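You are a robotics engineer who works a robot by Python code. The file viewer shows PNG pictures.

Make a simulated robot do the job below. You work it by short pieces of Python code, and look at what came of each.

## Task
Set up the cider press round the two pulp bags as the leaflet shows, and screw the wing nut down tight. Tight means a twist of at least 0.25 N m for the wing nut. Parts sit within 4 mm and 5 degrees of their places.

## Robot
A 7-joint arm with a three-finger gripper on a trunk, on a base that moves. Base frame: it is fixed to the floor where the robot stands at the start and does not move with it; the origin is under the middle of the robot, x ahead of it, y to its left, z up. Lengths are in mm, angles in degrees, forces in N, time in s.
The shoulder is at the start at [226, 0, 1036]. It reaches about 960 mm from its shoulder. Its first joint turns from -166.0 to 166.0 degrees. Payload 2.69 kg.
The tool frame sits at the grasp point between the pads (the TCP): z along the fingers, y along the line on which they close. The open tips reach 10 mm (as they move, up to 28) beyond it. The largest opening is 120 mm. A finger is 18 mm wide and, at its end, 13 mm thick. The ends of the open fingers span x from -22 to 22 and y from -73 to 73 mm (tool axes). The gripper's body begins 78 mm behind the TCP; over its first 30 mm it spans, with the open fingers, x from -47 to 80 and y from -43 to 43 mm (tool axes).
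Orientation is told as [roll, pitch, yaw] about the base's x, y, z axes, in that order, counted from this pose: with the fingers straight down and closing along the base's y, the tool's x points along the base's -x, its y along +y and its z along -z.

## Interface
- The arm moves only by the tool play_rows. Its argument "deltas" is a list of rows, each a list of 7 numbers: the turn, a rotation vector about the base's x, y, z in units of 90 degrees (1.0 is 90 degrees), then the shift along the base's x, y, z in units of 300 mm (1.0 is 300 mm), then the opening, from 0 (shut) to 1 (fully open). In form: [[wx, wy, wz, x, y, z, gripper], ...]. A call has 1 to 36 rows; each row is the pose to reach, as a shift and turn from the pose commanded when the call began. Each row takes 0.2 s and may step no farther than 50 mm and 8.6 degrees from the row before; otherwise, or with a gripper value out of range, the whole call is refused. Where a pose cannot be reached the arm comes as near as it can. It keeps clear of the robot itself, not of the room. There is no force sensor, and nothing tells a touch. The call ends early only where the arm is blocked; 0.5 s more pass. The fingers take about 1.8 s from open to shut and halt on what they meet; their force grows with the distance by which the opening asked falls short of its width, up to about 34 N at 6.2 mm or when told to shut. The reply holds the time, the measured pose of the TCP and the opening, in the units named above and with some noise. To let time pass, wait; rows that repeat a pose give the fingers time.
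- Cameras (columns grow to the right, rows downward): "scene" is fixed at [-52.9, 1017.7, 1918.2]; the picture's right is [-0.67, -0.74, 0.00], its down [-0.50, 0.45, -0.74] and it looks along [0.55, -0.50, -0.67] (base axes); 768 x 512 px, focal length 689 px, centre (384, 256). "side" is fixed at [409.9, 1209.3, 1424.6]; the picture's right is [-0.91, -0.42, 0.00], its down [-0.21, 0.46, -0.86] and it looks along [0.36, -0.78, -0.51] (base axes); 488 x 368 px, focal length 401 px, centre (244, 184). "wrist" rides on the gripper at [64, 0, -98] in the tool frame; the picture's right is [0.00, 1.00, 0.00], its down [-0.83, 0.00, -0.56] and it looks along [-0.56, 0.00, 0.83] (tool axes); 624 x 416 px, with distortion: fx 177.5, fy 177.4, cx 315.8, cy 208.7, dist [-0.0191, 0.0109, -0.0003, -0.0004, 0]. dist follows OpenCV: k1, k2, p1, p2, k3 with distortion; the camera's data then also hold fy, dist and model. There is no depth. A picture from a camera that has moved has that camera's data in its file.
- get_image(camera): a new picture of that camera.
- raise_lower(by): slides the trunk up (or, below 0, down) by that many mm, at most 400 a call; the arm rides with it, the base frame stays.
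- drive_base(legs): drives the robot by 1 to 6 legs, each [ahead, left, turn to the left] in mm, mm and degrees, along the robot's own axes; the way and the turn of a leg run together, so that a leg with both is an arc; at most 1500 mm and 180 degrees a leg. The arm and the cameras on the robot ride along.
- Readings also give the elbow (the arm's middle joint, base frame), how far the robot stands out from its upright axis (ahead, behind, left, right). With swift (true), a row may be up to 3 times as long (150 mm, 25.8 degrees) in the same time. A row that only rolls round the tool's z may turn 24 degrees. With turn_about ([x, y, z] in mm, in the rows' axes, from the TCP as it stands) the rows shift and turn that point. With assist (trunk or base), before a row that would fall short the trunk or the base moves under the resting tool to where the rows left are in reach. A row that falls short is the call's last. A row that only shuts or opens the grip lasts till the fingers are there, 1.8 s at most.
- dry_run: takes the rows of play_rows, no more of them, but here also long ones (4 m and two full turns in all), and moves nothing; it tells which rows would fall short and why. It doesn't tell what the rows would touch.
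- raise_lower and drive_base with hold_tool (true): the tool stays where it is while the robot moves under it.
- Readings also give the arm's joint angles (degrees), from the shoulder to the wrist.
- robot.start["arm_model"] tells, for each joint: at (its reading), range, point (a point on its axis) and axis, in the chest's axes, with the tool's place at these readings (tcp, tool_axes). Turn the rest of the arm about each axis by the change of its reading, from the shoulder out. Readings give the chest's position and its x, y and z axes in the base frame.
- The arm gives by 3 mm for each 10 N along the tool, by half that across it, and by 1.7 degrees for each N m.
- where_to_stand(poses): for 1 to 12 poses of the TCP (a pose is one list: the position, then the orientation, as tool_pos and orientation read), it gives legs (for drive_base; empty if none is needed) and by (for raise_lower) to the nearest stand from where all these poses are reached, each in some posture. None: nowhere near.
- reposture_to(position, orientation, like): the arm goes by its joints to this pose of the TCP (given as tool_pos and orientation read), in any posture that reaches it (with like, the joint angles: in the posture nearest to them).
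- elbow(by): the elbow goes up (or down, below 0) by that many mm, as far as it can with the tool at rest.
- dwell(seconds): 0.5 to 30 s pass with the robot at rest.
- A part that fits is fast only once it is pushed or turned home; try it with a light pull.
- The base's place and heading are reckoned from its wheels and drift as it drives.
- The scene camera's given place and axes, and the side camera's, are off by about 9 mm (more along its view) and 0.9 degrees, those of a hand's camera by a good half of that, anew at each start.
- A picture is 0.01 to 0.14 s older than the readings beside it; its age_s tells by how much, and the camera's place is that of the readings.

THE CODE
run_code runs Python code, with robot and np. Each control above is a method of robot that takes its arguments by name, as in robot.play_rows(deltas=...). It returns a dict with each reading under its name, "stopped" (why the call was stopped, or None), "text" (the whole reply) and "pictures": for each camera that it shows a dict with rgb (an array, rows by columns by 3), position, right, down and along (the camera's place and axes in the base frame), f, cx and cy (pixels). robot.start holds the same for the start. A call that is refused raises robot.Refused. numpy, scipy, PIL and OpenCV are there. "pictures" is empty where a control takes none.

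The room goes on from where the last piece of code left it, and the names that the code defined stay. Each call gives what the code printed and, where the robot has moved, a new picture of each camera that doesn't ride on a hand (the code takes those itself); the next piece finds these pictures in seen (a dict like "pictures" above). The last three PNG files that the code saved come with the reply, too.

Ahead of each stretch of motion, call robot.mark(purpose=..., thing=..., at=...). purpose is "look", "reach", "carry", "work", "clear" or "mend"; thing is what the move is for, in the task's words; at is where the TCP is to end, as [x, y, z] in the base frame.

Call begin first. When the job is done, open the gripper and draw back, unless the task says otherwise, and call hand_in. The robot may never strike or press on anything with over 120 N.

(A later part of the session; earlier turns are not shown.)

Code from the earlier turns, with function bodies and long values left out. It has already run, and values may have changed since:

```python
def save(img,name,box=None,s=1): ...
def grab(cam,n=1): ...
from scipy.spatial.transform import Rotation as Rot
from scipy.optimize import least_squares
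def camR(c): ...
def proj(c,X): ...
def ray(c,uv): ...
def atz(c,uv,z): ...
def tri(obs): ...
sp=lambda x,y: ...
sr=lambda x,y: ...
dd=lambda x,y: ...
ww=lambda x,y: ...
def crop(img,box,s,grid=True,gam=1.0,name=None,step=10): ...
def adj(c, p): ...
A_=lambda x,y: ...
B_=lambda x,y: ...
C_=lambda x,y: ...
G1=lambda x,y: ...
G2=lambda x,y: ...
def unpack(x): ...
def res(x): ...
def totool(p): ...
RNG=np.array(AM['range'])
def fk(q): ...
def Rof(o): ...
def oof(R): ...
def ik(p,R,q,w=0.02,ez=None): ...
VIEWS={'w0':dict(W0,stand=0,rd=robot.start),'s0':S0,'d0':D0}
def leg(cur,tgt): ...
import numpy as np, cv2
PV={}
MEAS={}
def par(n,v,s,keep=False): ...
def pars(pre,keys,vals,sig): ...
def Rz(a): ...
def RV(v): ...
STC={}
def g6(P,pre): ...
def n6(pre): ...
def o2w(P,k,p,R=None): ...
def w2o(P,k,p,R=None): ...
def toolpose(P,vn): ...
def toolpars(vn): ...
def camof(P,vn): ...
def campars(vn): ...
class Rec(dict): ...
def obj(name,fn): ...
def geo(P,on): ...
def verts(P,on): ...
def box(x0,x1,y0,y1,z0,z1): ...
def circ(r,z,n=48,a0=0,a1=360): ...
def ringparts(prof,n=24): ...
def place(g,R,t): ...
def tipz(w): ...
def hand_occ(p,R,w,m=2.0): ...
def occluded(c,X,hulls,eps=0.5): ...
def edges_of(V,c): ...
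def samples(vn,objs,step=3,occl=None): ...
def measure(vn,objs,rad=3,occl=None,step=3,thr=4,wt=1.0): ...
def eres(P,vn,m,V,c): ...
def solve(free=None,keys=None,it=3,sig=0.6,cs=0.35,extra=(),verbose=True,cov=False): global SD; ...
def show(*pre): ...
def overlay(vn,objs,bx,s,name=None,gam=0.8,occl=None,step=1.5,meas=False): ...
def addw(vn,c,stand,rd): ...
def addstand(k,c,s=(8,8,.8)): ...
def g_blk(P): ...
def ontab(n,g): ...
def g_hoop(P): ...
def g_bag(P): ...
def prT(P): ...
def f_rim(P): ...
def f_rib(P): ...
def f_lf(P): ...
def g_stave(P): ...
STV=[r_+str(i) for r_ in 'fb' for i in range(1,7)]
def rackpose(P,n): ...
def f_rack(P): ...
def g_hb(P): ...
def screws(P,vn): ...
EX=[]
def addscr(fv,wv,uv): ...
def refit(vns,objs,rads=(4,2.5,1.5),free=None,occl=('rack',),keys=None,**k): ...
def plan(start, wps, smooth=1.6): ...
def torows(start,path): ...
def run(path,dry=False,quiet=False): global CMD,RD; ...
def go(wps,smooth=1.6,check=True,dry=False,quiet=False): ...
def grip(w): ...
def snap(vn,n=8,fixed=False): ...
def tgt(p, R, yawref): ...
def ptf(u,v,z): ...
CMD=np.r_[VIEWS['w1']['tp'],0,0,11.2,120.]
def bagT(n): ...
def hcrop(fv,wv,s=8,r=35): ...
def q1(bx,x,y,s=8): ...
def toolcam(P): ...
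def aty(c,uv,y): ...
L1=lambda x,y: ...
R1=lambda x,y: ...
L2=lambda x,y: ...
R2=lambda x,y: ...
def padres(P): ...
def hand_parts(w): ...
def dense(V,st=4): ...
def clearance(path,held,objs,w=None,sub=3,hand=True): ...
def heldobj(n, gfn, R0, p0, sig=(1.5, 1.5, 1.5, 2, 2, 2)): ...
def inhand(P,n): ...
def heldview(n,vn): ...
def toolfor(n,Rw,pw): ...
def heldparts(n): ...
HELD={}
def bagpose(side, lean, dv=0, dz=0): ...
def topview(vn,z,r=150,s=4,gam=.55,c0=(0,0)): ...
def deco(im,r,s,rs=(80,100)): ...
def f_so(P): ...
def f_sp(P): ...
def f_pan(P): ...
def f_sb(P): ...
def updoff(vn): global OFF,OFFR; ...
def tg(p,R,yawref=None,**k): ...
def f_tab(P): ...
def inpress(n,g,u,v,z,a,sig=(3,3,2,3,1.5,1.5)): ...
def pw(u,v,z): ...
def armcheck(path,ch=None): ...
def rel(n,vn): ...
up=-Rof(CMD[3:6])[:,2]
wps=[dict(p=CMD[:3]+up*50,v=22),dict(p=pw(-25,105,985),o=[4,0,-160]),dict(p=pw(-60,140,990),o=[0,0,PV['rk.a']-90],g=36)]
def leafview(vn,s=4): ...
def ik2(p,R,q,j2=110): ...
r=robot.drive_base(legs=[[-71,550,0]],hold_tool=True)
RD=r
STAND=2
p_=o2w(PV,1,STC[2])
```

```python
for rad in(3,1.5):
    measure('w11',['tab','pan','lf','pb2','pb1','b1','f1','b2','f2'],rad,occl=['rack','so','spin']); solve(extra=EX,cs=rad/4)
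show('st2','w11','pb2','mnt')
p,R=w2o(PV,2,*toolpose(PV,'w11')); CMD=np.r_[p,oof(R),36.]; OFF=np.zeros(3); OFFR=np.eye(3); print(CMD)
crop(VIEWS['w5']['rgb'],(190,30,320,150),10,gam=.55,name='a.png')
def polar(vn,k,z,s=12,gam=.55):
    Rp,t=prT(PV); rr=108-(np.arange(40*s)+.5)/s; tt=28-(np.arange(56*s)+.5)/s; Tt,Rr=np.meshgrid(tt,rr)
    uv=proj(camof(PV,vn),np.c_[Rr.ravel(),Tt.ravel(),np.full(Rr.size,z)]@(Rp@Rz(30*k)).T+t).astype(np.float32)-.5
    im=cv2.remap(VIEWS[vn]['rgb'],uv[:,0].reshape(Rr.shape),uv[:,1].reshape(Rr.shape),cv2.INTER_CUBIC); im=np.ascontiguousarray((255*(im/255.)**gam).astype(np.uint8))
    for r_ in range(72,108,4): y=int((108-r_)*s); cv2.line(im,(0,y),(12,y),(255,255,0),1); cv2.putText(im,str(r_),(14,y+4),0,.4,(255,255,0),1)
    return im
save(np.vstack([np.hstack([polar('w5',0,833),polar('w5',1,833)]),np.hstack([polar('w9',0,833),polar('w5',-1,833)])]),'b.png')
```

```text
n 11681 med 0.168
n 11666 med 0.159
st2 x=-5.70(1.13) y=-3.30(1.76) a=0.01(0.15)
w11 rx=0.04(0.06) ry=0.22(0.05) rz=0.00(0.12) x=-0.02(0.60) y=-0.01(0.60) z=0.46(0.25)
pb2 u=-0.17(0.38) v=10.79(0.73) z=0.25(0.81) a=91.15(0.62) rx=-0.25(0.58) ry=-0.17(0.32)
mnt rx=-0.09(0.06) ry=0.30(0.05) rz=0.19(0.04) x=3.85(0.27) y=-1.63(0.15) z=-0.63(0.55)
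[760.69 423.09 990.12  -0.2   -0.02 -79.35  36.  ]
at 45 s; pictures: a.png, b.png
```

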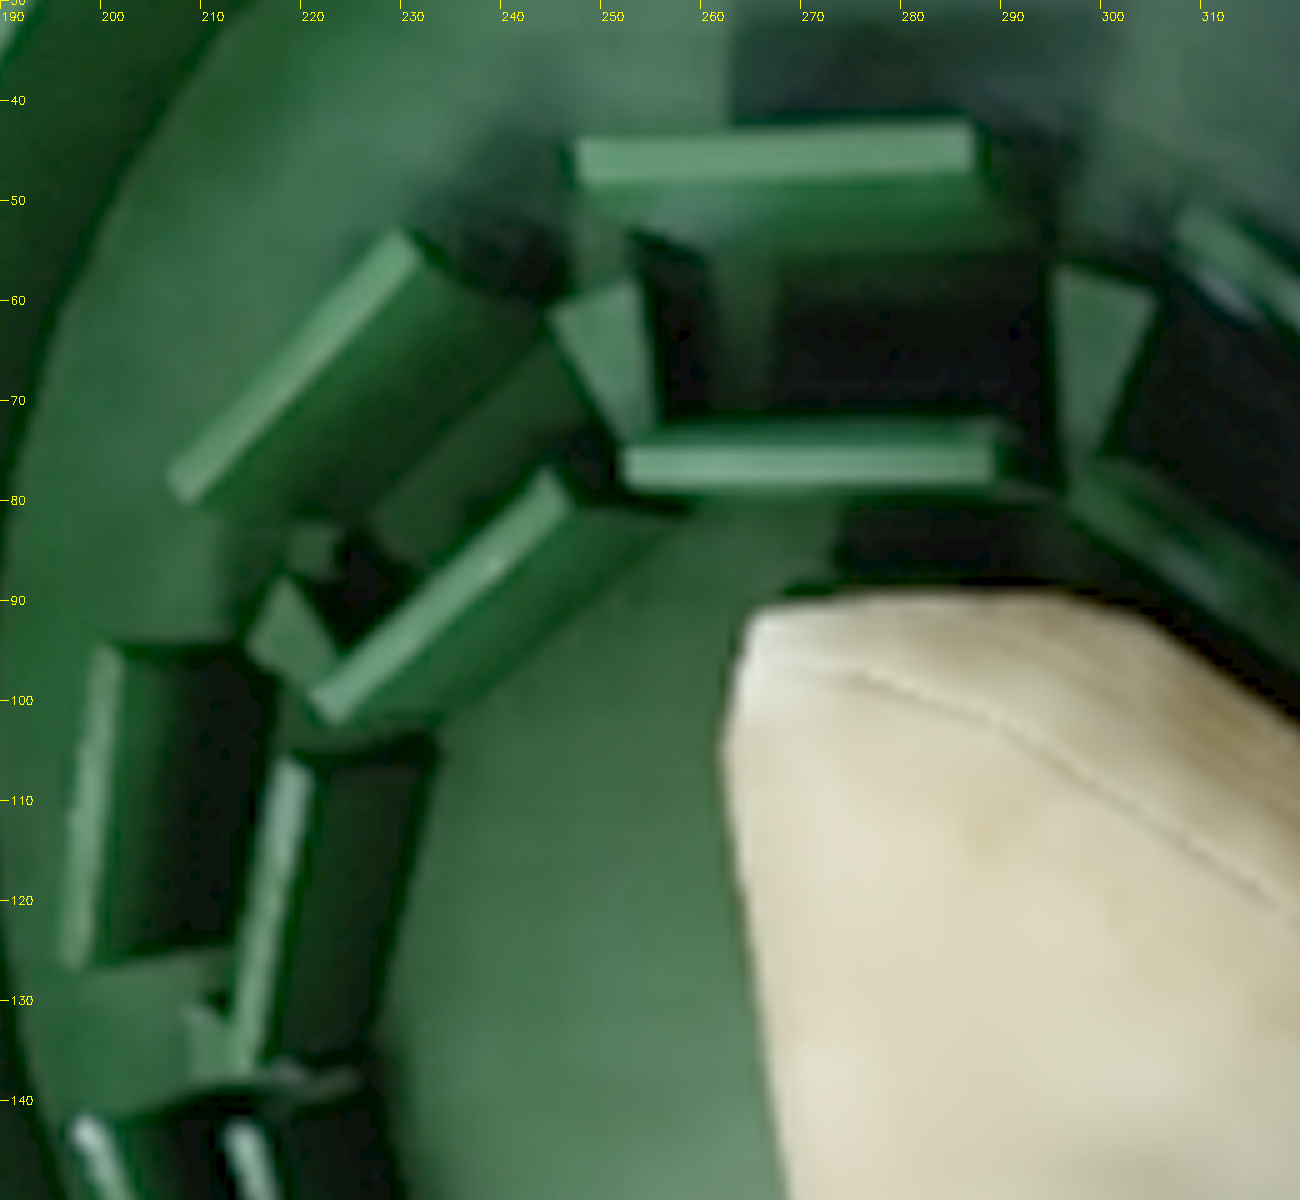

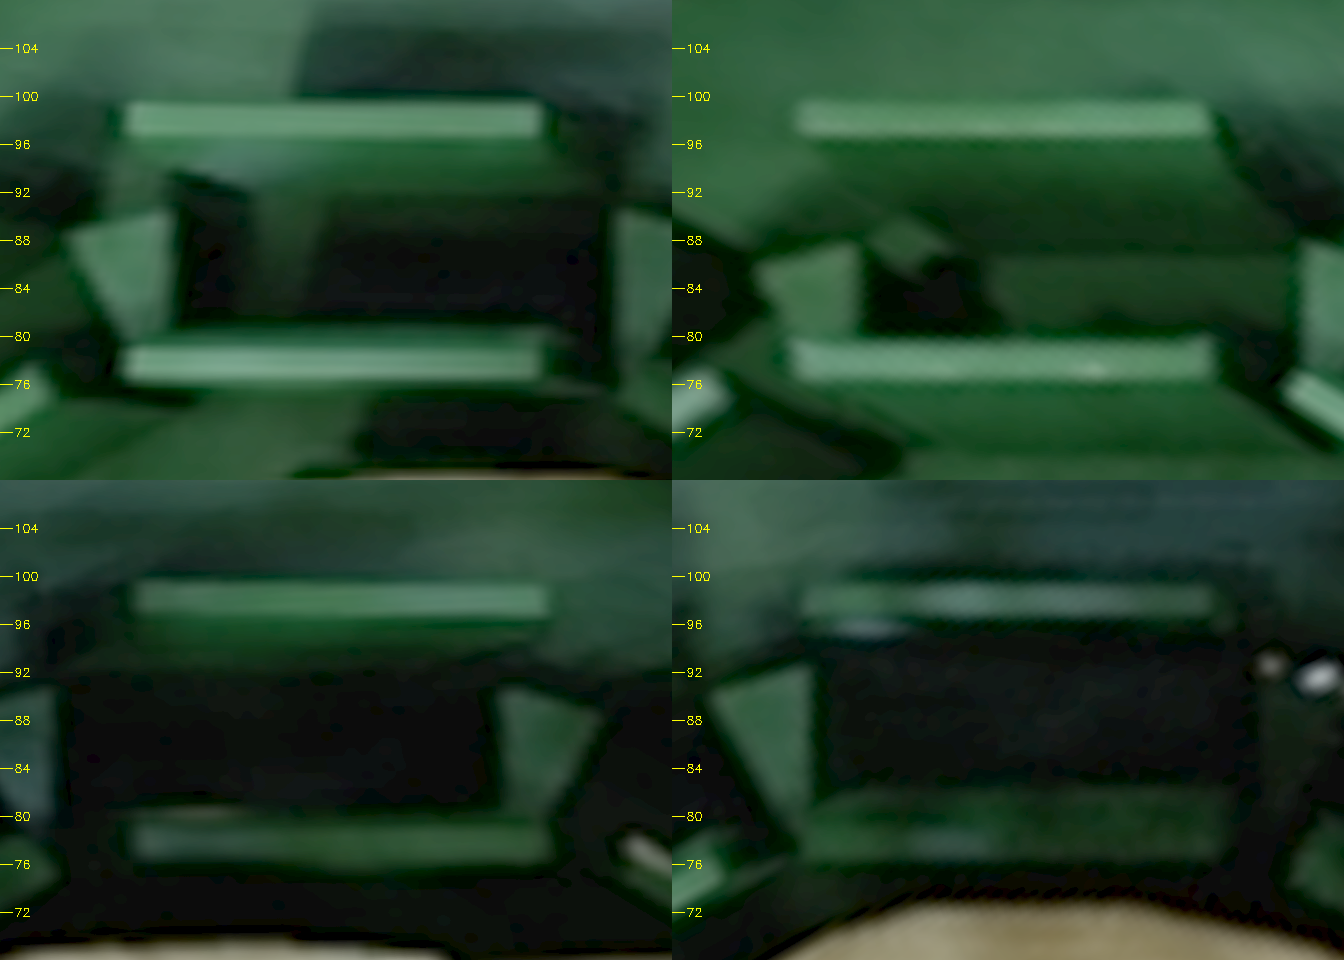

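```python
src4=r'''
def Rpress(): return prT(PV)[0]
def topress(p): R,t=prT(PV); return R.T@(np.asarray(p)-t)
def cmdpress(): return topress(o2w(PV,STAND,CMD[:3]+OFF))
def pw(u,v,z): return w2o(PV,STAND,ptf(u,v,z))-OFF
def yawo(y): return y+PV['pr.a']-PV['st%d.a'%STAND]
def scene_objs(): return ['spin','pan','so','pb1','pb2','lf','rack']+INRACK+INPRESS
def avoid(a,b,r,side=0):
    # waypoints (u,v) from a to b that stay outside radius r; side +1: counter-clockwise
    a=np.array(a[:2],float); b=np.array(b[:2],float); d=b-a; t=np.clip(-a@d/(d@d),0,1)
    if np.linalg.norm(a+t*d)>=r and side==0: return []
    aa,ab=np.arctan2(a[1],a[0]),np.arctan2(b[1],b[0])
    if side==0: side=1 if a[0]*b[1]-a[1]*b[0]>0 else -1
    sw=(side*(ab-aa))%(2*np.pi); ta=np.arccos(min(1,r/np.linalg.norm(a))); tb=np.arccos(min(1,r/np.linalg.norm(b)))
    if sw<=ta+tb: return []
    an=aa+side*np.linspace(ta,sw-tb,int((sw-ta-tb)/0.4)+2); return [r*np.array([np.cos(x),np.sin(x)]) for x in an]
def spread(pts,o0,o1,f0=0,f1=1):
    # orientation spread evenly over the way
    L=np.r_[0,np.cumsum([np.linalg.norm(pts[i+1]-pts[i]) for i in range(len(pts)-1)])]; L/=L[-1]
    return [np.array(o0)+(np.array(o1)-o0)*np.clip((l-f0)/(f1-f0),0,1) for l in L[1:]]
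GD=6
def pick_wps(n,pre=(),z0=None,dx=0):
    R,t=rackpose(PV,n); top=R@[0,dx,PV['sv.L']]+t; Rt=Rof([0,0,PV['rk.a']-90])
    w1=tg(top+[0,0,42],Rt,-80); w2=tg(top-[0,0,GD],Rt,-80,g=32,v=30)
    s=pre[-1]['p'] if pre else CMD[:3]; sp_=topress(o2w(PV,STAND,s+OFF)); e=topress(top)
    mid=avoid(sp_,e,70) if z0 else []
    if z0:
        d=e[:2]-(mid[-1] if mid else sp_[:2]); ex=(mid[-1] if mid else sp_[:2]).copy()
        while np.linalg.norm(ex)<140: ex+=d/np.linalg.norm(d)*5
        mid=mid+[ex]
    pts=[s]+[pw(m[0],m[1],z0) for m in mid]+[w1['p']]
    os_=spread(pts,CMD[3:6],w1['o'])
    return list(pre)+[dict(p=p,o=o,g=32) for p,o in zip(pts[1:],os_)]+[w2]
def sockpose(ph,dz,dr=0,dt=0):
    Rp,t=prT(PV); R=Rp@Rz(ph); return R,R@[(PV['so.ri']+PV['so.ro'])/2+dr,dt,0]+t+[0,0,PV['pr.zf']+dz]
def socktool(hn,ph,dz,inside,**k):
    R,p=sockpose(ph,dz,**k); return toolfor(hn,R@Rz(180 if inside else 0),p)
def carry_wps(hn,ph,yaw,side,rr,inside=False,hov=29):
    wh=tg(*socktool(hn,ph,hov,inside),yawref=yawo(yaw),v=14); zc=wh['p'][2]+16; s=cmdpress(); e=topress(sockpose(ph,0)[1])
    app=e[:2]*rr/np.linalg.norm(e[:2]); mid=avoid(s,app,rr-0.01,side)
    if mid and np.linalg.norm(mid[-1]-app)<12: mid=mid[:-1]
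    mid=mid if mid else []
    first=(mid[0] if mid else app); d=first-s[:2]; d/=np.linalg.norm(d); q=s[:2].copy()
    while np.linalg.norm(q)>178 and (first-q)@d>5: q+=d*3
    zw=zc+OFF[2]
    pts=[CMD[:3]+[0,0,48],pw(q[0],q[1],zw)]+[pw(m[0],m[1],zw) for m in mid]+([pw(app[0],app[1],zw)] if rr>120 else [])+[wh['p']+[0,0,16]]
    os_=spread(pts,CMD[3:6],wh['o'],0,0.97)
    return [dict(p=pts[0],v=36)]+[dict(p=p,o=o) for p,o in zip(pts[1:],os_)]+[wh]
def fitview(vn,held=None,fixed=True,rads=(3,1.5),glob=True):
    objs=['pan','pb1','pb2','spin','lf','tab']+INRACK+INPRESS; Hn=[heldview(held,vn)] if held else []
    fv=['s'+vn[1:],'d'+vn[1:]] if fixed else []
    for rad in rads:
        measure(vn,objs+Hn,rad,occl=['rack','so']); measure(vn,['so','sb'],min(rad,1.8),occl=objs+Hn,step=2,thr=3)
        for f in fv:
            if Hn: measure(f,Hn,min(rad,1.5),occl=objs+['so','rack'],step=2)
        ks=[k for k in MEAS if k[0] in [vn]+fv]
        solve(free=[vn+'.']+([held+'.'] if held else [])+[p+'.' for p in INPRESS[-1:]],keys=ks,cs=rad/4,verbose=False)
    if glob: solve(extra=EX,cs=.4,it=2)
def staveerr(hn,vn,ph,inside=False):
    R,p=inhand(PV,hn); tp,tR=toolpose(PV,vn); Rs,ps=sockpose(ph,0)
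    return (Rs.T@(tR@p+tp-ps)).round(2),np.degrees(Rot.from_matrix(Rs.T@tR@R@Rz(180 if inside else 0)).as_rotvec()).round(2)
def grab_stave(n,vn):
    grip(0); snap(vn,8)
    measure(vn,['pan','lf','tab']+[s for s in INRACK if s!=n],2,occl=['rack','pb1','pb2','spin',n]+INPRESS)
    solve(free=[vn+'.'],keys=[k for k in MEAS if k[0]==vn],cs=.5,verbose=False)
    tp,tR=toolpose(PV,vn); R,t=rackpose(PV,n); p0=tR.T@(t-tp); R0=tR.T@R
    top=p0+R0@[0,0,PV['sv.L']]; R0=np.array([[0,1,0],[1,0,0],[0,0,-1.]]); p0=np.array([top[0],0,top[2]+PV['sv.L']])
    heldobj('h'+n,g_stave,R0,p0,sig=(.3,.7,.5,1,.4,1)); INRACK.remove(n); print('top in tool',top.round(2),'off',updoff(vn))
    return 'h'+n
'''
open('lib4.py','w').write(src4); exec(src4)
INRACK=list(STV); INPRESS=[]
wps=pick_wps('b1'); print(clearance(plan(CMD,wps),[],scene_objs()))
robot.mark(purpose='reach',thing='stave',at=list(map(float,wps[-1]['p'])))
go(wps); hn=grab_stave('b1','w12')
wps=carry_wps(hn,-30,-120,-1,118); path=plan(CMD,wps); print(len(path),clearance(path,heldparts(hn),[o for o in scene_objs() if o!='rack'],w=13))
print(np.array([topress(o2w(PV,STAND,x[:3]+OFF)) for x in path]).round(0).tolist())
overlay('w12',['pan',heldview(hn,'w12')]+INRACK,(160,0,480,330),3.5,'a.png',gam=.8,occl=['rack']);
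```

```text
{('hand', 'b1'): (8.4, 2.7), ('hand', 'b2'): (17.2, 4.0)}
t 47.2 cmd [754.6 492.3 911.1   0.    0.  -78.7  32. ] err [2.2 1.4 0.5] [-0.18 -0.14 -0.19] w 32.0 q [44.4, 103.9, -79.6, 122.8, -73.0, 91.1, -10.6] ch 1036.4
t 48.2 cmd [754.6 492.3 911.1   0.    0.  -78.7   0. ] err [ 2.8  1.5 -1.9] [-0.18 -0.14 -0.19] w 13.7 q [44.2, 103.9, -79.7, 122.6, -73.0, 91.1, -10.7] ch 1036.4
top in tool [-0.73 -1.81 -7.32] off (array([ 1.63,  1.04, -1.33]), array([-0.19,  0.05, -0.06]))
13 {('hand', 'b2'): (16.5, 0.0), ('held', 'b2'): (22.7, 0.0), ('held', 'pan'): (11.6, 13.0), ('held', 'so'): (6.0, 13.0), ('held', 'pb2'): (18.1, 7.7), ('held', 'pb1'): (9.9, 13.0)}
[[-48.0, 221.0, 920.0], [-46.0, 218.0, 950.0], [-32.0, 204.0, 981.0], [-10.0, 181.0, 1009.0], [16.0, 154.0, 1019.0], [46.0, 123.0, 1019.0], [75.0, 91.0, 1019.0], [100.0, 57.0, 1019.0], [114.0, 17.0, 1019.0], [107.0, -20.0, 1019.0], [84.0, -39.0, 1017.0], [76.0, -43.0, 1008.0], [76.0, -43.0, 1003.0]]
at 48 s; pictures: scene, side, a.png
```

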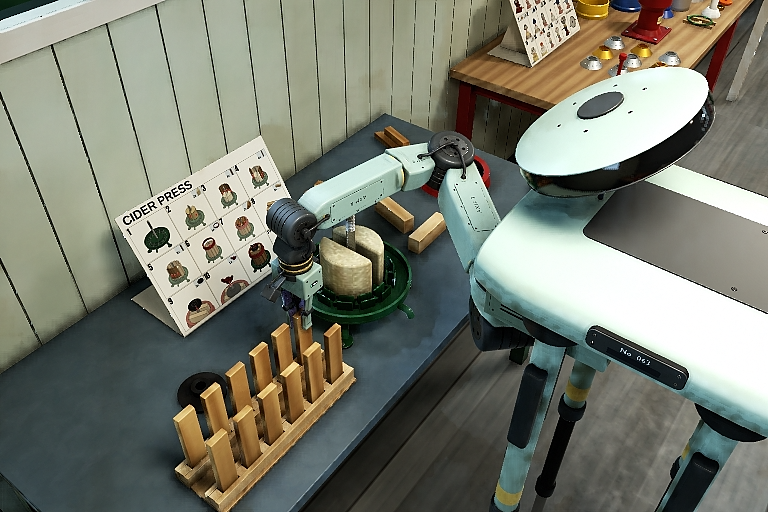

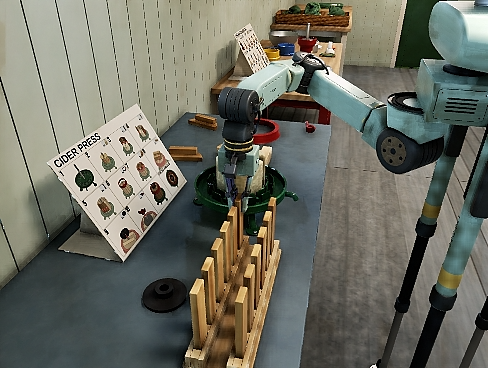

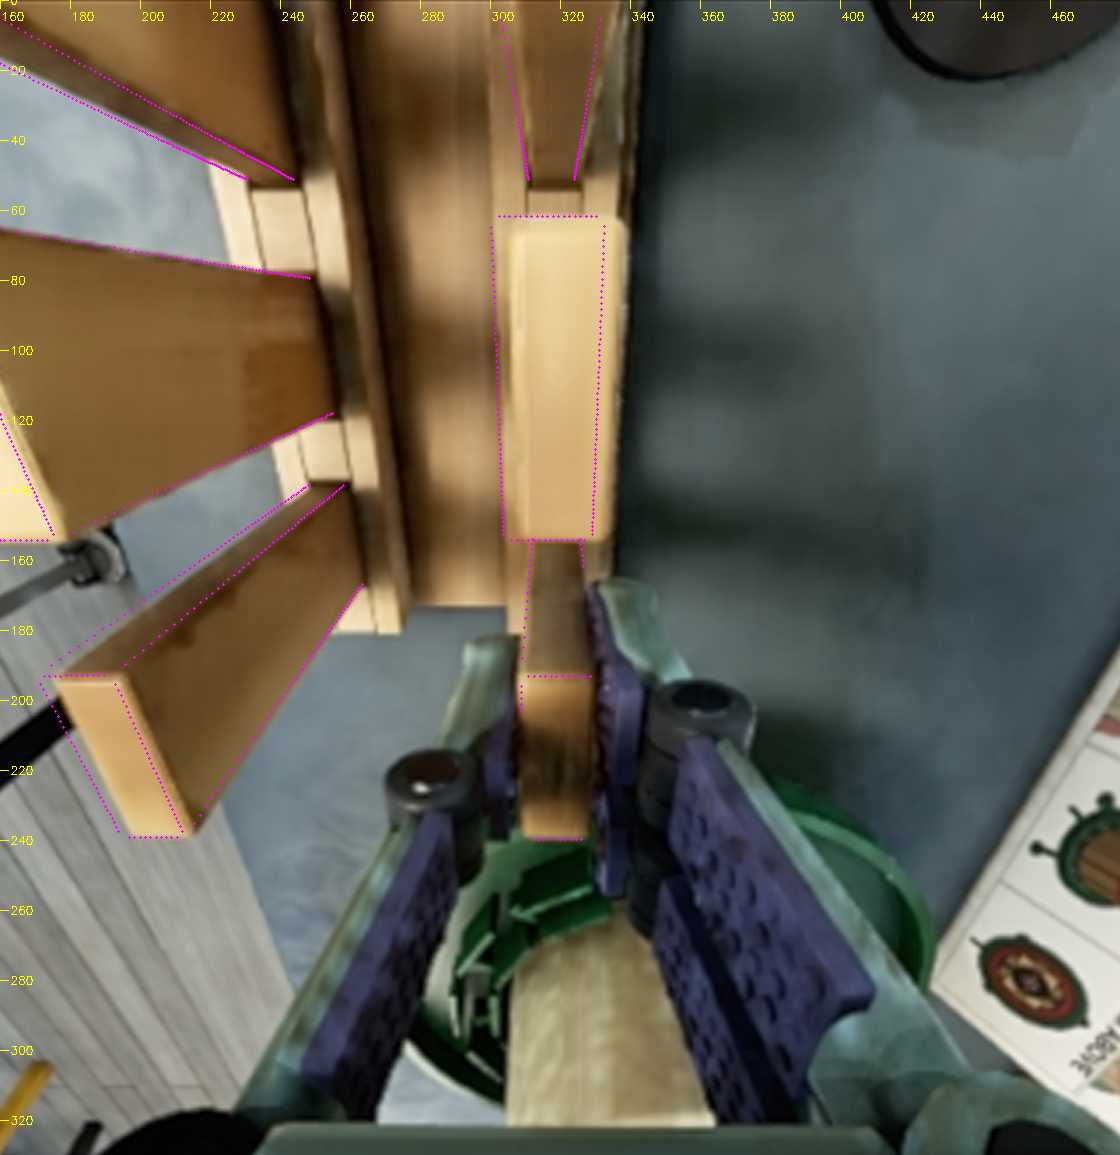

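```python
def fitgrab(n,vn):
    others=[s for s in INRACK if s!=n]
    for rad in(6,3,1.5):
        measure(vn,['lf','tab']+others,rad,occl=['rack','pb1','pb2','spin',n]+INPRESS); measure(vn,['pan'],min(rad,2),occl=['rack','pb1','pb2','spin',n]+INPRESS+others)
        solve(free=[vn+'.'],keys=[k for k in MEAS if k[0]==vn],cs=rad/3,verbose=False)
    solve(extra=EX,cs=.4,it=2)
    tp,tR=toolpose(PV,vn); R,t=rackpose(PV,n); p0=tR.T@(t-tp); R0=tR.T@R
    top=p0+R0@[0,0,PV['sv.L']]; R0=np.array([[0,1,0],[1,0,0],[0,0,-1.]]); p0=np.array([top[0],0,top[2]+PV['sv.L']])
    heldobj('h'+n,g_stave,R0,p0,sig=(.3,.7,.5,1,.4,1)); print('top in tool',top.round(2),'off',updoff(vn)); return 'h'+n
def grab_stave(n,vn):
    grip(0); snap(vn,8); INRACK.remove(n); return fitgrab(n,vn)
hn=fitgrab('b1','w12'); show('w12','st2','mnt','rk'); print(topress(RD['elbow']))
def armclear(path):
    best=(999,)
    for i,(q,e,el,wr) in enumerate(armcheck(path)):
        a=topress(o2w(PV,STAND,el)); b=topress(o2w(PV,STAND,wr)); sh=topress(o2w(PV,STAND,np.array(RD['chest position'])+np.array(RD['chest axes'][0])*100))
        for P_,r_ in [(a[None],65),(np.linspace(a,b,20),50),(np.linspace(sh,a,20),55)]:
            d=(np.hypot(np.hypot(P_[:,0],P_[:,1]),np.maximum(P_[:,2]-1049,0))-r_-10).min()
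            if d<best[0]: best=(round(float(d)),i,a.round(0).tolist())
    return best,q.round(0).tolist()
wps=carry_wps(hn,-30,-120,-1,118); print(armclear(plan(CMD,wps)))
overlay('w12',['pan',heldview(hn,'w12')]+INRACK,(160,0,480,330),3,'a.png',gam=.8,occl=['rack']);
```

```text
Traceback (most recent call last):
  File "code35", line 13, in <module>
    hn=fitgrab('b1','w12'); show('w12','st2','mnt','rk'); print(topress(RD['elbow']))
  File "code35", line 7, in fitgrab
    solve(extra=EX,cs=.4,it=2)
    ~~~~~^^^^^^^^^^^^^^^^^^^^^
IndexError: index 172 is out of bounds for axis 0 with size 8
at 48 s; pictures: none, as the robot has not moved
```

```python
for k in [k for k in MEAS if k[1].startswith('hb1@') or k[1].startswith('hb2@')]: del MEAS[k]
def fitgrab(n,vn):
    others=[s for s in INRACK if s!=n]
    for rad in(6,3,1.5):
        measure(vn,['lf','tab']+others,rad,occl=['rack','pb1','pb2','spin',n]+INPRESS); measure(vn,['pan'],min(rad,2),occl=['rack','pb1','pb2','spin',n]+INPRESS+others)
        solve(free=[vn+'.'],keys=[k for k in MEAS if k[0]==vn],cs=rad/3,verbose=False)
    solve(extra=EX,cs=.4,it=2)
    tp,tR=toolpose(PV,vn); R,t=rackpose(PV,n); p0=tR.T@(t-tp); R0=tR.T@R
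    top=p0+R0@[0,0,PV['sv.L']]; R0=np.array([[0,1,0],[1,0,0],[0,0,-1.]]); p0=np.array([top[0],0,top[2]+PV['sv.L']])
    heldobj('H'+n,g_stave,R0,p0,sig=(.3,.7,.5,1,.4,1)); print('top in tool',top.round(2),'off',updoff(vn)); return 'H'+n
hn=fitgrab('b1','w12'); show('w12','st2','mnt','rk'); print(topress(RD['elbow']))
def armclear(path):
    best=(999,)
    for i,(q,e,el,wr) in enumerate(armcheck(path)):
        a=topress(o2w(PV,STAND,el)); b=topress(o2w(PV,STAND,wr)); sh=topress(o2w(PV,STAND,np.array(RD['chest position'])+np.array(RD['chest axes'][0])*100))
        for P_,r_ in [(a[None],65),(np.linspace(a,b,20),50),(np.linspace(sh,a,20),55)]:
            d=(np.hypot(np.hypot(P_[:,0],P_[:,1]),np.maximum(P_[:,2]-1049,0))-r_-10).min()
            if d<best[0]: best=(round(float(d)),i,a.round(0).tolist())
    return best,q.round(0).tolist()
wps=carry_wps(hn,-30,-120,-1,118); print(armclear(plan(CMD,wps)))
overlay('w12',['pan',heldview(hn,'w12')]+INRACK,(160,0,480,330),3,'a.png',gam=.8,occl=['rack']);
```

```text
n 12032 med 0.159
top in tool [-0.79  0.18 -7.02] off (array([ 1.13,  1.08, -0.78]), array([-0.21, -0.15, -0.09]))
w12 rx=-0.06(0.06) ry=0.02(0.05) rz=-0.02(0.09) x=-1.17(0.43) y=-0.30(0.43) z=0.29(0.23)
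st2 x=-6.89(1.03) y=-4.19(1.48) a=0.07(0.13)
mnt rx=-0.08(0.05) ry=0.31(0.05) rz=0.17(0.04) x=3.90(0.27) y=-1.65(0.15) z=-0.81(0.58)
rk x=670.61(1.13) y=473.55(0.90) a=11.30(0.12) dv=59.87(0.10) du=79.88(0.24)
[-142.82 -121.16 1128.4 ]
((86, 0, [-152.0, -127.0, 1134.0]), [63.0, 106.0, -75.0, 91.0, -73.0, 104.0, -29.0])
at 48 s; pictures: a.png
```

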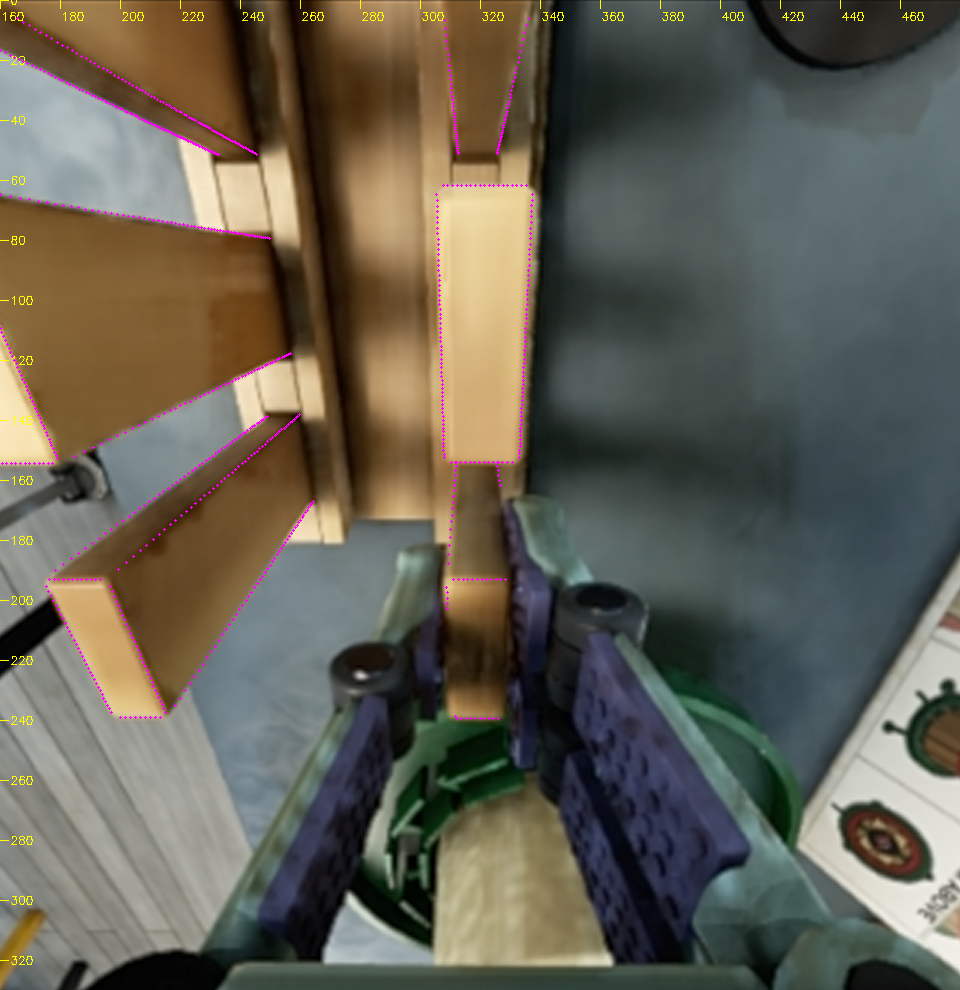

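```python
s_=open('lib4.py').read().replace("CMD[:3]+[0,0,48]","CMD[:3]+[0,0,60]"); i0=s_.index('def carry_wps'); i1=s_.index('def fitview'); exec(s_[i0:i1]); open('lib4.py','w').write(s_)
def hover(hn,ph,yaw,side,rr,vn,inside=False):
    wps=carry_wps(hn,ph,yaw,side,rr,inside); path=plan(CMD,wps)
    cl=clearance(path,heldparts(hn),[o for o in scene_objs() if o!='rack'],w=13); ac=armclear(path); print(len(path),cl,ac)
    assert min(v[0] for v in cl.values())>2.5 and ac[0][0]>12
    robot.mark(purpose='carry',thing='stave',at=list(map(float,wps[-1]['p']-[0,0,29])))
    go(wps); snap(vn,16,fixed=True); fitview(vn,hn); print('off',updoff(vn),'err',staveerr(hn,vn,ph,inside)); show(hn,vn)
def pics(vn,hn=None,extra=()):
    Hn=[heldview(hn,vn)] if hn else []; oc=['rack','spin','pan','pb1','pb2','so']+INRACK
    a=overlay(vn,['pan','so','spin','pb1','pb2']+INPRESS+Hn,(220,60,420,260),4.5,gam=.6,occl=oc)
    b=overlay('s'+vn[1:],Hn+INPRESS,(295,160,415,325),5.46,gam=.7,occl=oc)
    save(np.hstack([a[:900],b[:900]]),'a.png')
hover(hn,-30,-120,-1,118,'w13'); pics('w13',hn)
```

```text
13 {('hand', 'b2'): (16.6, 0.7), ('held', 'b2'): (22.8, 0.0), ('held', 'pan'): (11.6, 13.0), ('held', 'so'): (6.0, 13.0), ('held', 'pb2'): (17.8, 8.3), ('held', 'pb1'): (9.4, 12.0)} ((86, 0, [-152.0, -127.0, 1134.0]), [63.0, 106.0, -75.0, 91.0, -73.0, 104.0, -29.0])
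t 51.2 cmd [ 929.9  258.  1004.8   -0.2    0.2 -108.6    0. ] err [ 4.1  1.2 -0.3] [0.07 0.07 0.15] w 13.7 q [62.6, 106.4, -76.0, 90.2, -72.9, 103.3, -29.1] ch 1036.4
n 12978 med 0.161
off (array([ 2.85,  0.86, -0.64]), array([-0.11, -0.05,  0.27])) err (array([ 0.39,  0.38, 29.13]), array([-0.  ,  0.15,  0.42]))
Hb1 rx=0.02(0.12) ry=-0.07(0.17) rz=-0.08(0.45) x=0.12(0.32) y=-0.47(0.19) z=0.06(0.58)
w13 rx=-0.19(0.05) ry=-0.03(0.05) rz=-0.00(0.07) x=-0.36(0.41) y=0.09(0.40) z=-0.16(0.24)
at 51 s; pictures: scene, side, a.png
```

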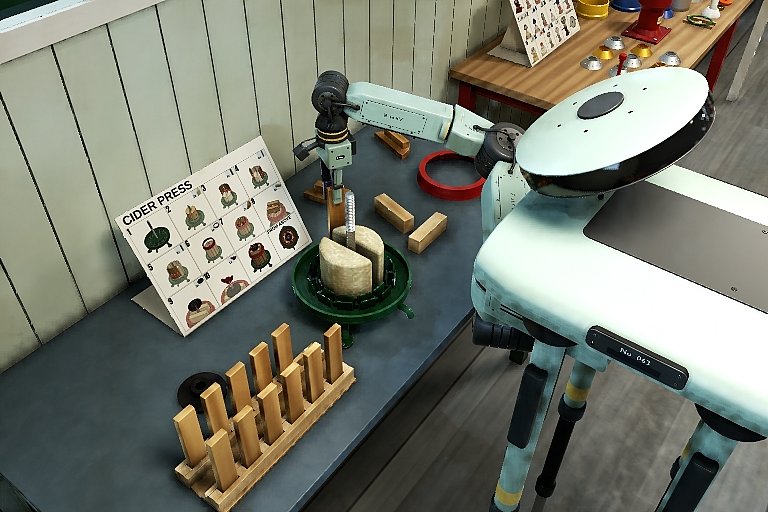

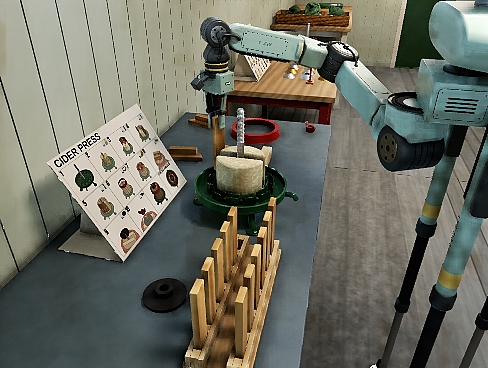

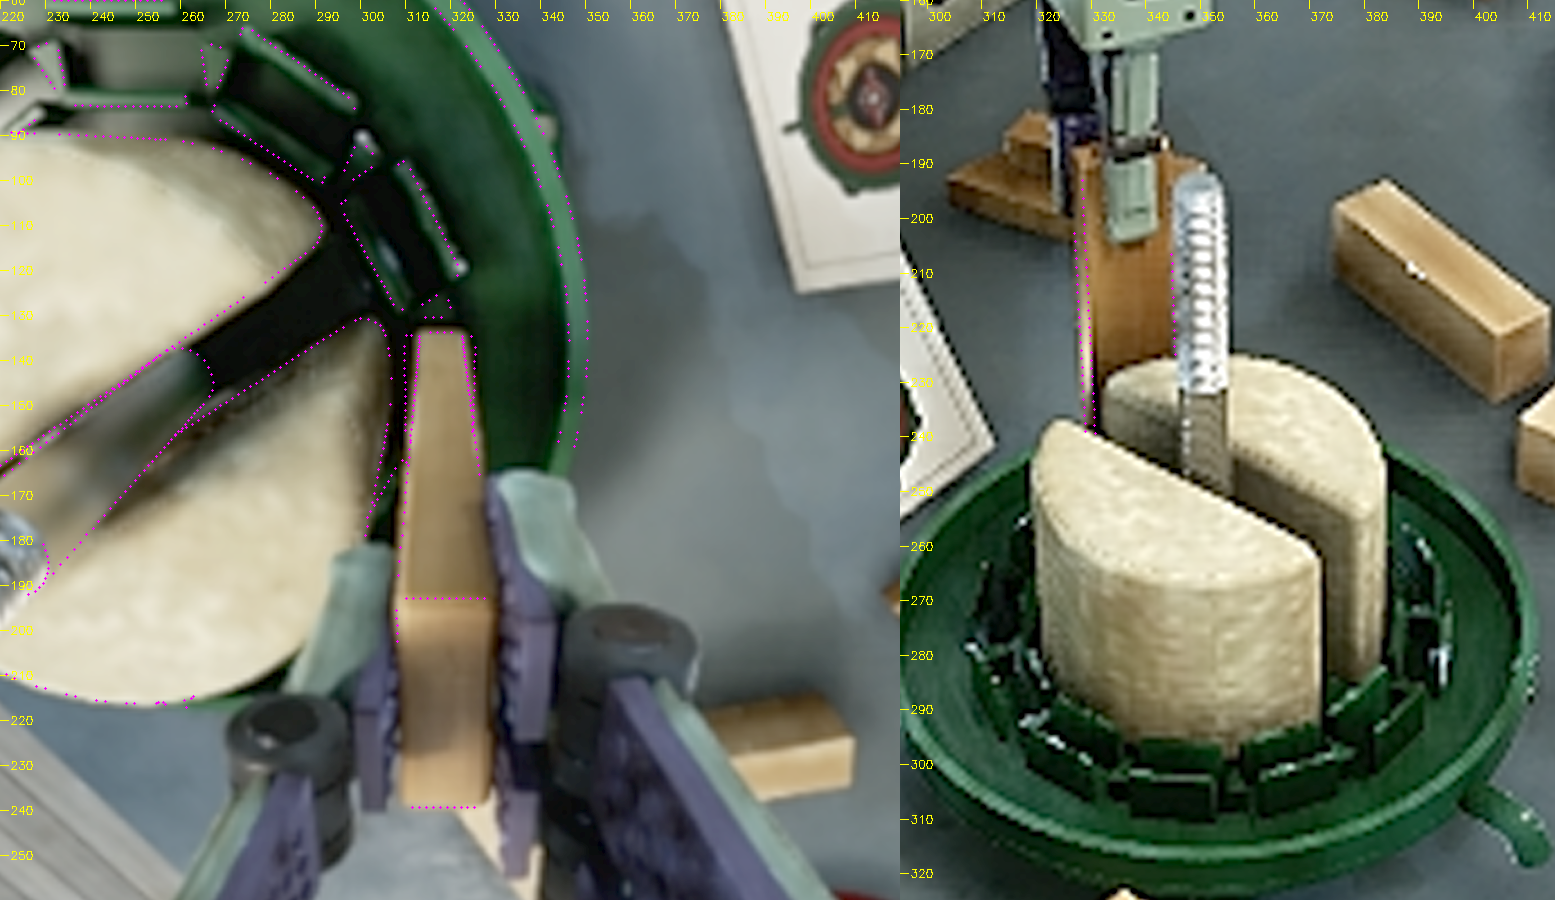

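```python
def insert(hn,ph,vn,inside=False,push=3.5,stage=False):
    if stage:
        go([tg(*socktool(hn,ph,14,inside),v=10)],check=False)
        assert RD['tool_pos'][2]-CMD[2]-OFF[2]<4
    go([tg(*socktool(hn,ph,-push,inside),v=11)],check=False)
    snap(vn,12,fixed=True)
    # fit the hand's pose from the surroundings, then the stave in the hand anew
    g_,R0,p0=HELD[hn]; R,p=inhand(PV,hn); heldobj(hn+'i',g_,R,p,sig=(.3,.5,.5,.5,.3,1.5))
    fitview(vn,hn+'i',glob=False); p,R=w2o(PV,STAND,*toolpose(PV,vn))
    print('give',(p-CMD[:3]-OFF).round(2),'err',staveerr(hn+'i',vn,ph,inside)); show(hn+'i')
insert(hn,-30,'w14',stage=True); pics('w14',hn+'i')
```

```text
t 52.5 cmd [ 929.   257.9  989.7   -0.1    0.2 -109.1    0. ] err [ 3.6 -0.6 -2.4] [-0.13  0.09 -0.04] w 13.7 q [63.2, 105.3, -77.0, 92.0, -73.8, 102.0, -28.1] ch 1036.4
t 53.4 cmd [ 929.   257.9  972.2   -0.1    0.2 -109.1    0. ] err [3.2 1.8 0. ] [-0.26  0.03  0.06] w 13.7 q [63.5, 104.2, -78.1, 93.4, -74.9, 100.7, -27.6] ch 1036.5
give [-0.55  0.69  0.6 ] err (array([-0.07,  0.58, -2.67]), array([-0.02, -0.24, -0.09]))
Hb1i rx=-0.25(0.11) ry=0.06(0.22) rz=0.04(0.45) x=0.16(0.26) y=-0.01(0.16) z=-0.23(0.46)
at 53 s; pictures: scene, side, a.png
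```

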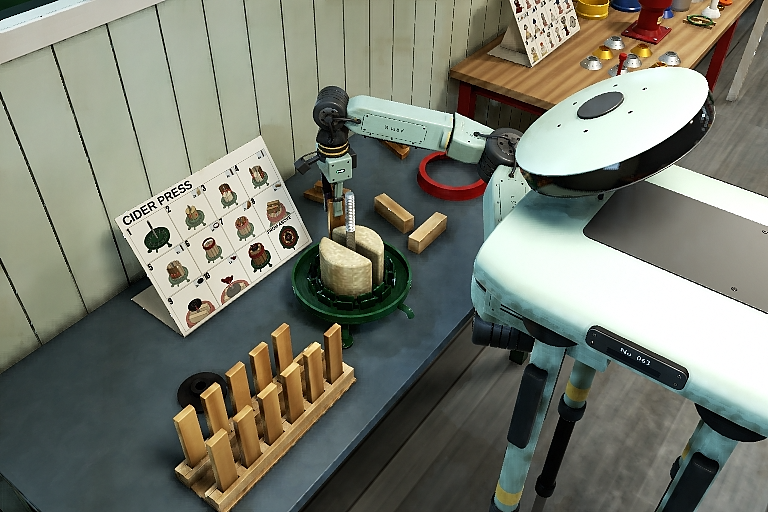

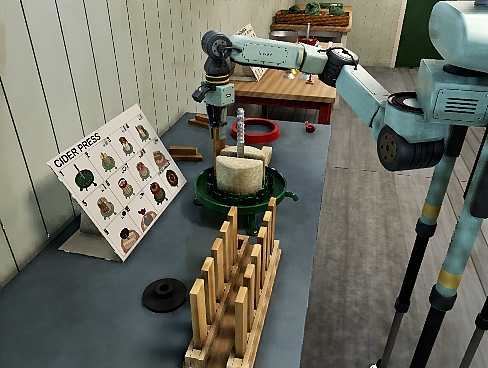

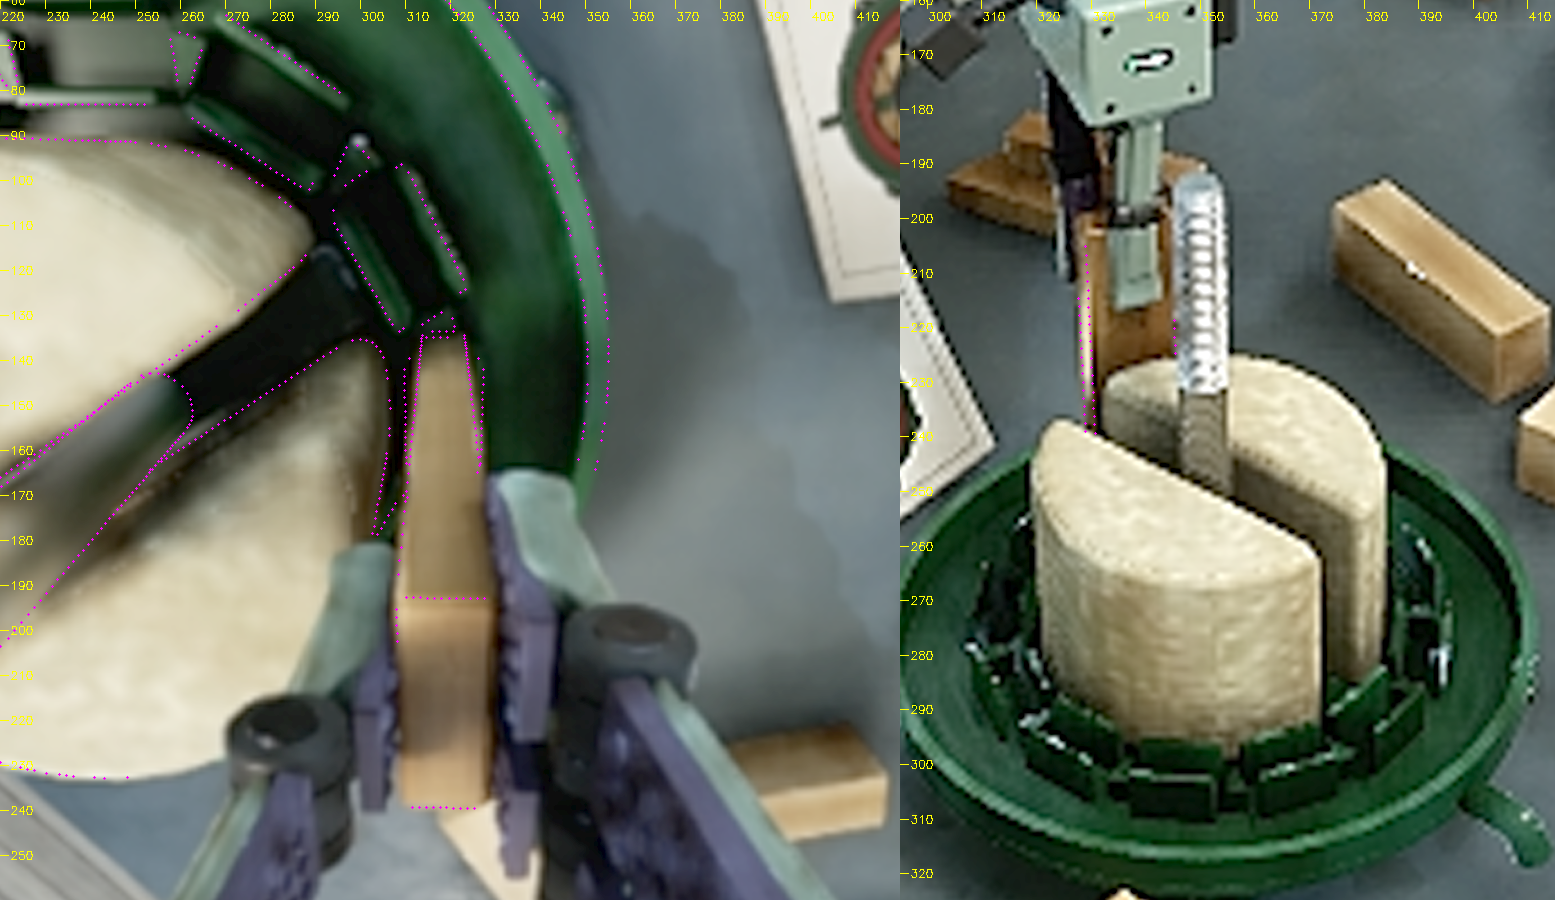

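```python
robot.mark(purpose='work',thing='stave',at=list(map(float,CMD[:3]-[0,0,5])))
insert(hn,-30,'w15',push=8.5)
for vn in('w13','w14','w15'):
    tp,tR=toolpose(PV,vn); print(vn,tp[2].round(2),VIEWS[vn]['cmd'][2].round(2))
print(np.abs(VIEWS['w15']['rgb'][185:245,310:328].astype(float).mean((1,2))-VIEWS['w13']['rgb'][185:245,310:328].astype(float).mean((1,2))).round(0))
```

```text
t 54.3 cmd [ 929.   257.9  967.2   -0.1    0.2 -109.1    0. ] err [0.8 1.2 3.2] [-0.11 -0.45  0.06] w 13.7 q [63.7, 104.1, -78.0, 93.8, -75.1, 100.4, -27.5] ch 1036.0
give [-1.55  0.66  5.48] err (array([-0.06,  0.82, -2.86]), array([ 0.19, -0.56, -0.01]))
Hb1i rx=-0.26(0.11) ry=0.15(0.22) rz=0.00(0.45) x=0.15(0.25) y=0.00(0.16) z=-0.16(0.46)
w13 1004.14 1004.79
w14 972.12 972.16
w15 971.99 967.16
[ 2.  2.  2.  3.  3.  2.  3.  3.  2.  1.  2.  1.  1.  1.  1.  1.  2.  2.  3.  3.  4.  5.  4.  4.  4.  4.  4.  2.  1.  0.  1.  1.  1.  2.  1.  1.  1.  1.  1.
  1.  0.  1.  2.  2.  1.  0.  1.  0.  0.  1.  1.  1.  1.  3.  6.  1.  9. 20. 27. 31.]
at 54 s; pictures: scene, side
```

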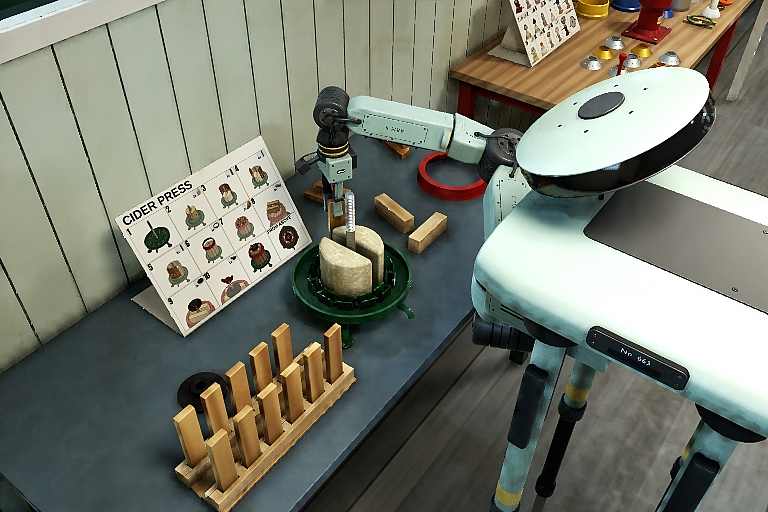

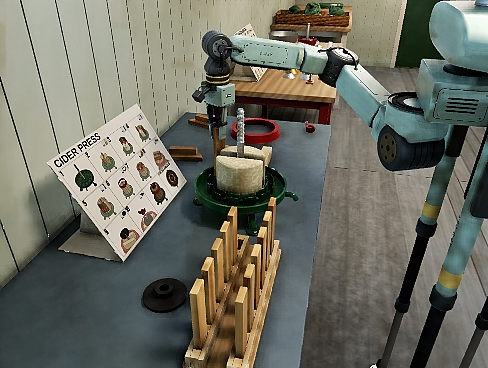

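```python
ZB=-2.8
def placed(ph):
    n='p%d'%(ph%360); pars(n,'r t z a rx ry',[0,0,0,0,0,0],[.4,.7,.4,.7,1,1])
    def f(P):
        Rp,t=prT(P); R=Rp@Rz(ph); return place(g_stave(P),R@RV([P[n+'.rx'],P[n+'.ry'],P[n+'.a']]),R@[(P['so.ri']+P['so.ro'])/2+P[n+'.r'],P[n+'.t'],0]+t+[0,0,P['pr.zf']+P['sv.zb']+P[n+'.z']])
    obj(n,f); INPRESS.append(n)
par('sv.zb',-2.8,1.0)
OFF0=np.array([1.3,1.0,-0.6]); OFFR0=RV([-.2,-.1,-.05])
def release_and_pick(ph,n,vn,dx=0):
    global OFF,OFFR
    placed(ph); robot.mark(purpose='clear',thing='stave',at=list(map(float,CMD[:3]+[0,0,55])))
    grip(23); OFF=OFF0.copy(); OFFR=OFFR0.copy()
    pre=[dict(p=np.r_[CMD[:2],1030.],v=36)]
    wps=pick_wps(n,pre,1026,dx); path=plan(CMD,wps); cl=clearance(path,[],scene_objs()); ac=armclear(path); print(len(path),cl,ac)
    assert min(v[0] for v in cl.values())>1.0 and ac[0][0]>12
    robot.mark(purpose='reach',thing='stave',at=list(map(float,wps[-1]['p'])))
    go(wps); print('elbow',topress(RD['elbow']).round(0)); hn=grab_stave(n,vn); assert 12<RD['width']<15.5; return hn
hn=release_and_pick(-30,'b2','w16')
VIEWS['s16']=dict(grab('scene',4),hand='w16'); VIEWS['d16']=dict(grab('side',4),hand='w16')
for rad in(2,1.2):
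    for f in('s16','d16'): measure(f,INPRESS,rad,occl=['pb1','pb2','spin','so'],step=2)
    solve(free=['p330.'],keys=[k for k in MEAS if k[1]=='p330'],cs=.4)
show('p330')
save(np.hstack([overlay('s16',INPRESS,(300,170,400,300),7,occl=['pb1','pb2','spin']),overlay('d16',INPRESS,(195,100,275,191),10,occl=['pb1','pb2','spin'])]),'a.png')
```

```text
t 55.0 cmd [ 929.   257.9  967.2   -0.1    0.2 -109.1   23. ] err [ 0.4  0.3 -2. ] [-0.2  -0.41  0.06] w 23.5 q [64.1, 103.7, -78.3, 94.5, -75.4, 100.0, -27.3] ch 1035.6
13 {('hand', 'pb1'): (21.9, 0.0), ('hand', 'pb2'): (25.7, 0.0), ('hand', 'p330'): (3.4, 2.0), ('hand', 'spin'): (19.5, 3.7), ('hand', 'b2'): (8.7, 10.7), ('hand', 'b3'): (17.3, 13.0)} ((81, 12, [-123.0, -76.0, 1142.0]), [35.0, 106.0, -82.0, 118.0, -72.0, 89.0, -6.0])
t 58.2 cmd [743.2 550.4 912.   -0.1   0.2 -78.7  32. ] err [ 2.9 -0.5  1.3] [-0.34 -0.43 -0.39] w 31.3 q [34.8, 106.8, -82.2, 118.1, -71.8, 88.9, -6.0] ch 1037.0
elbow [-113.  -74. 1144.]
t 59.1 cmd [743.2 550.4 912.   -0.1   0.2 -78.7   0. ] err [ 3.  -0.6  1.3] [ 0.07  0.06 -0.39] w 14.4 q [35.0, 106.6, -82.0, 118.1, -71.7, 88.8, -6.3] ch 1037.0
n 15503 med 0.16
top in tool [ 1.4  -1.25 -3.86] off (array([ 2.87, -0.2 ,  1.58]), array([ 0.08, -0.02, -0.19]))
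n 68 med 0.887
n 55 med 0.418
p330 r=0.06(0.40) t=0.35(0.61) z=0.02(0.39) a=-0.15(0.68) rx=0.14(0.35) ry=0.41(0.34)
at 59 s; pictures: scene, side, a.png
```

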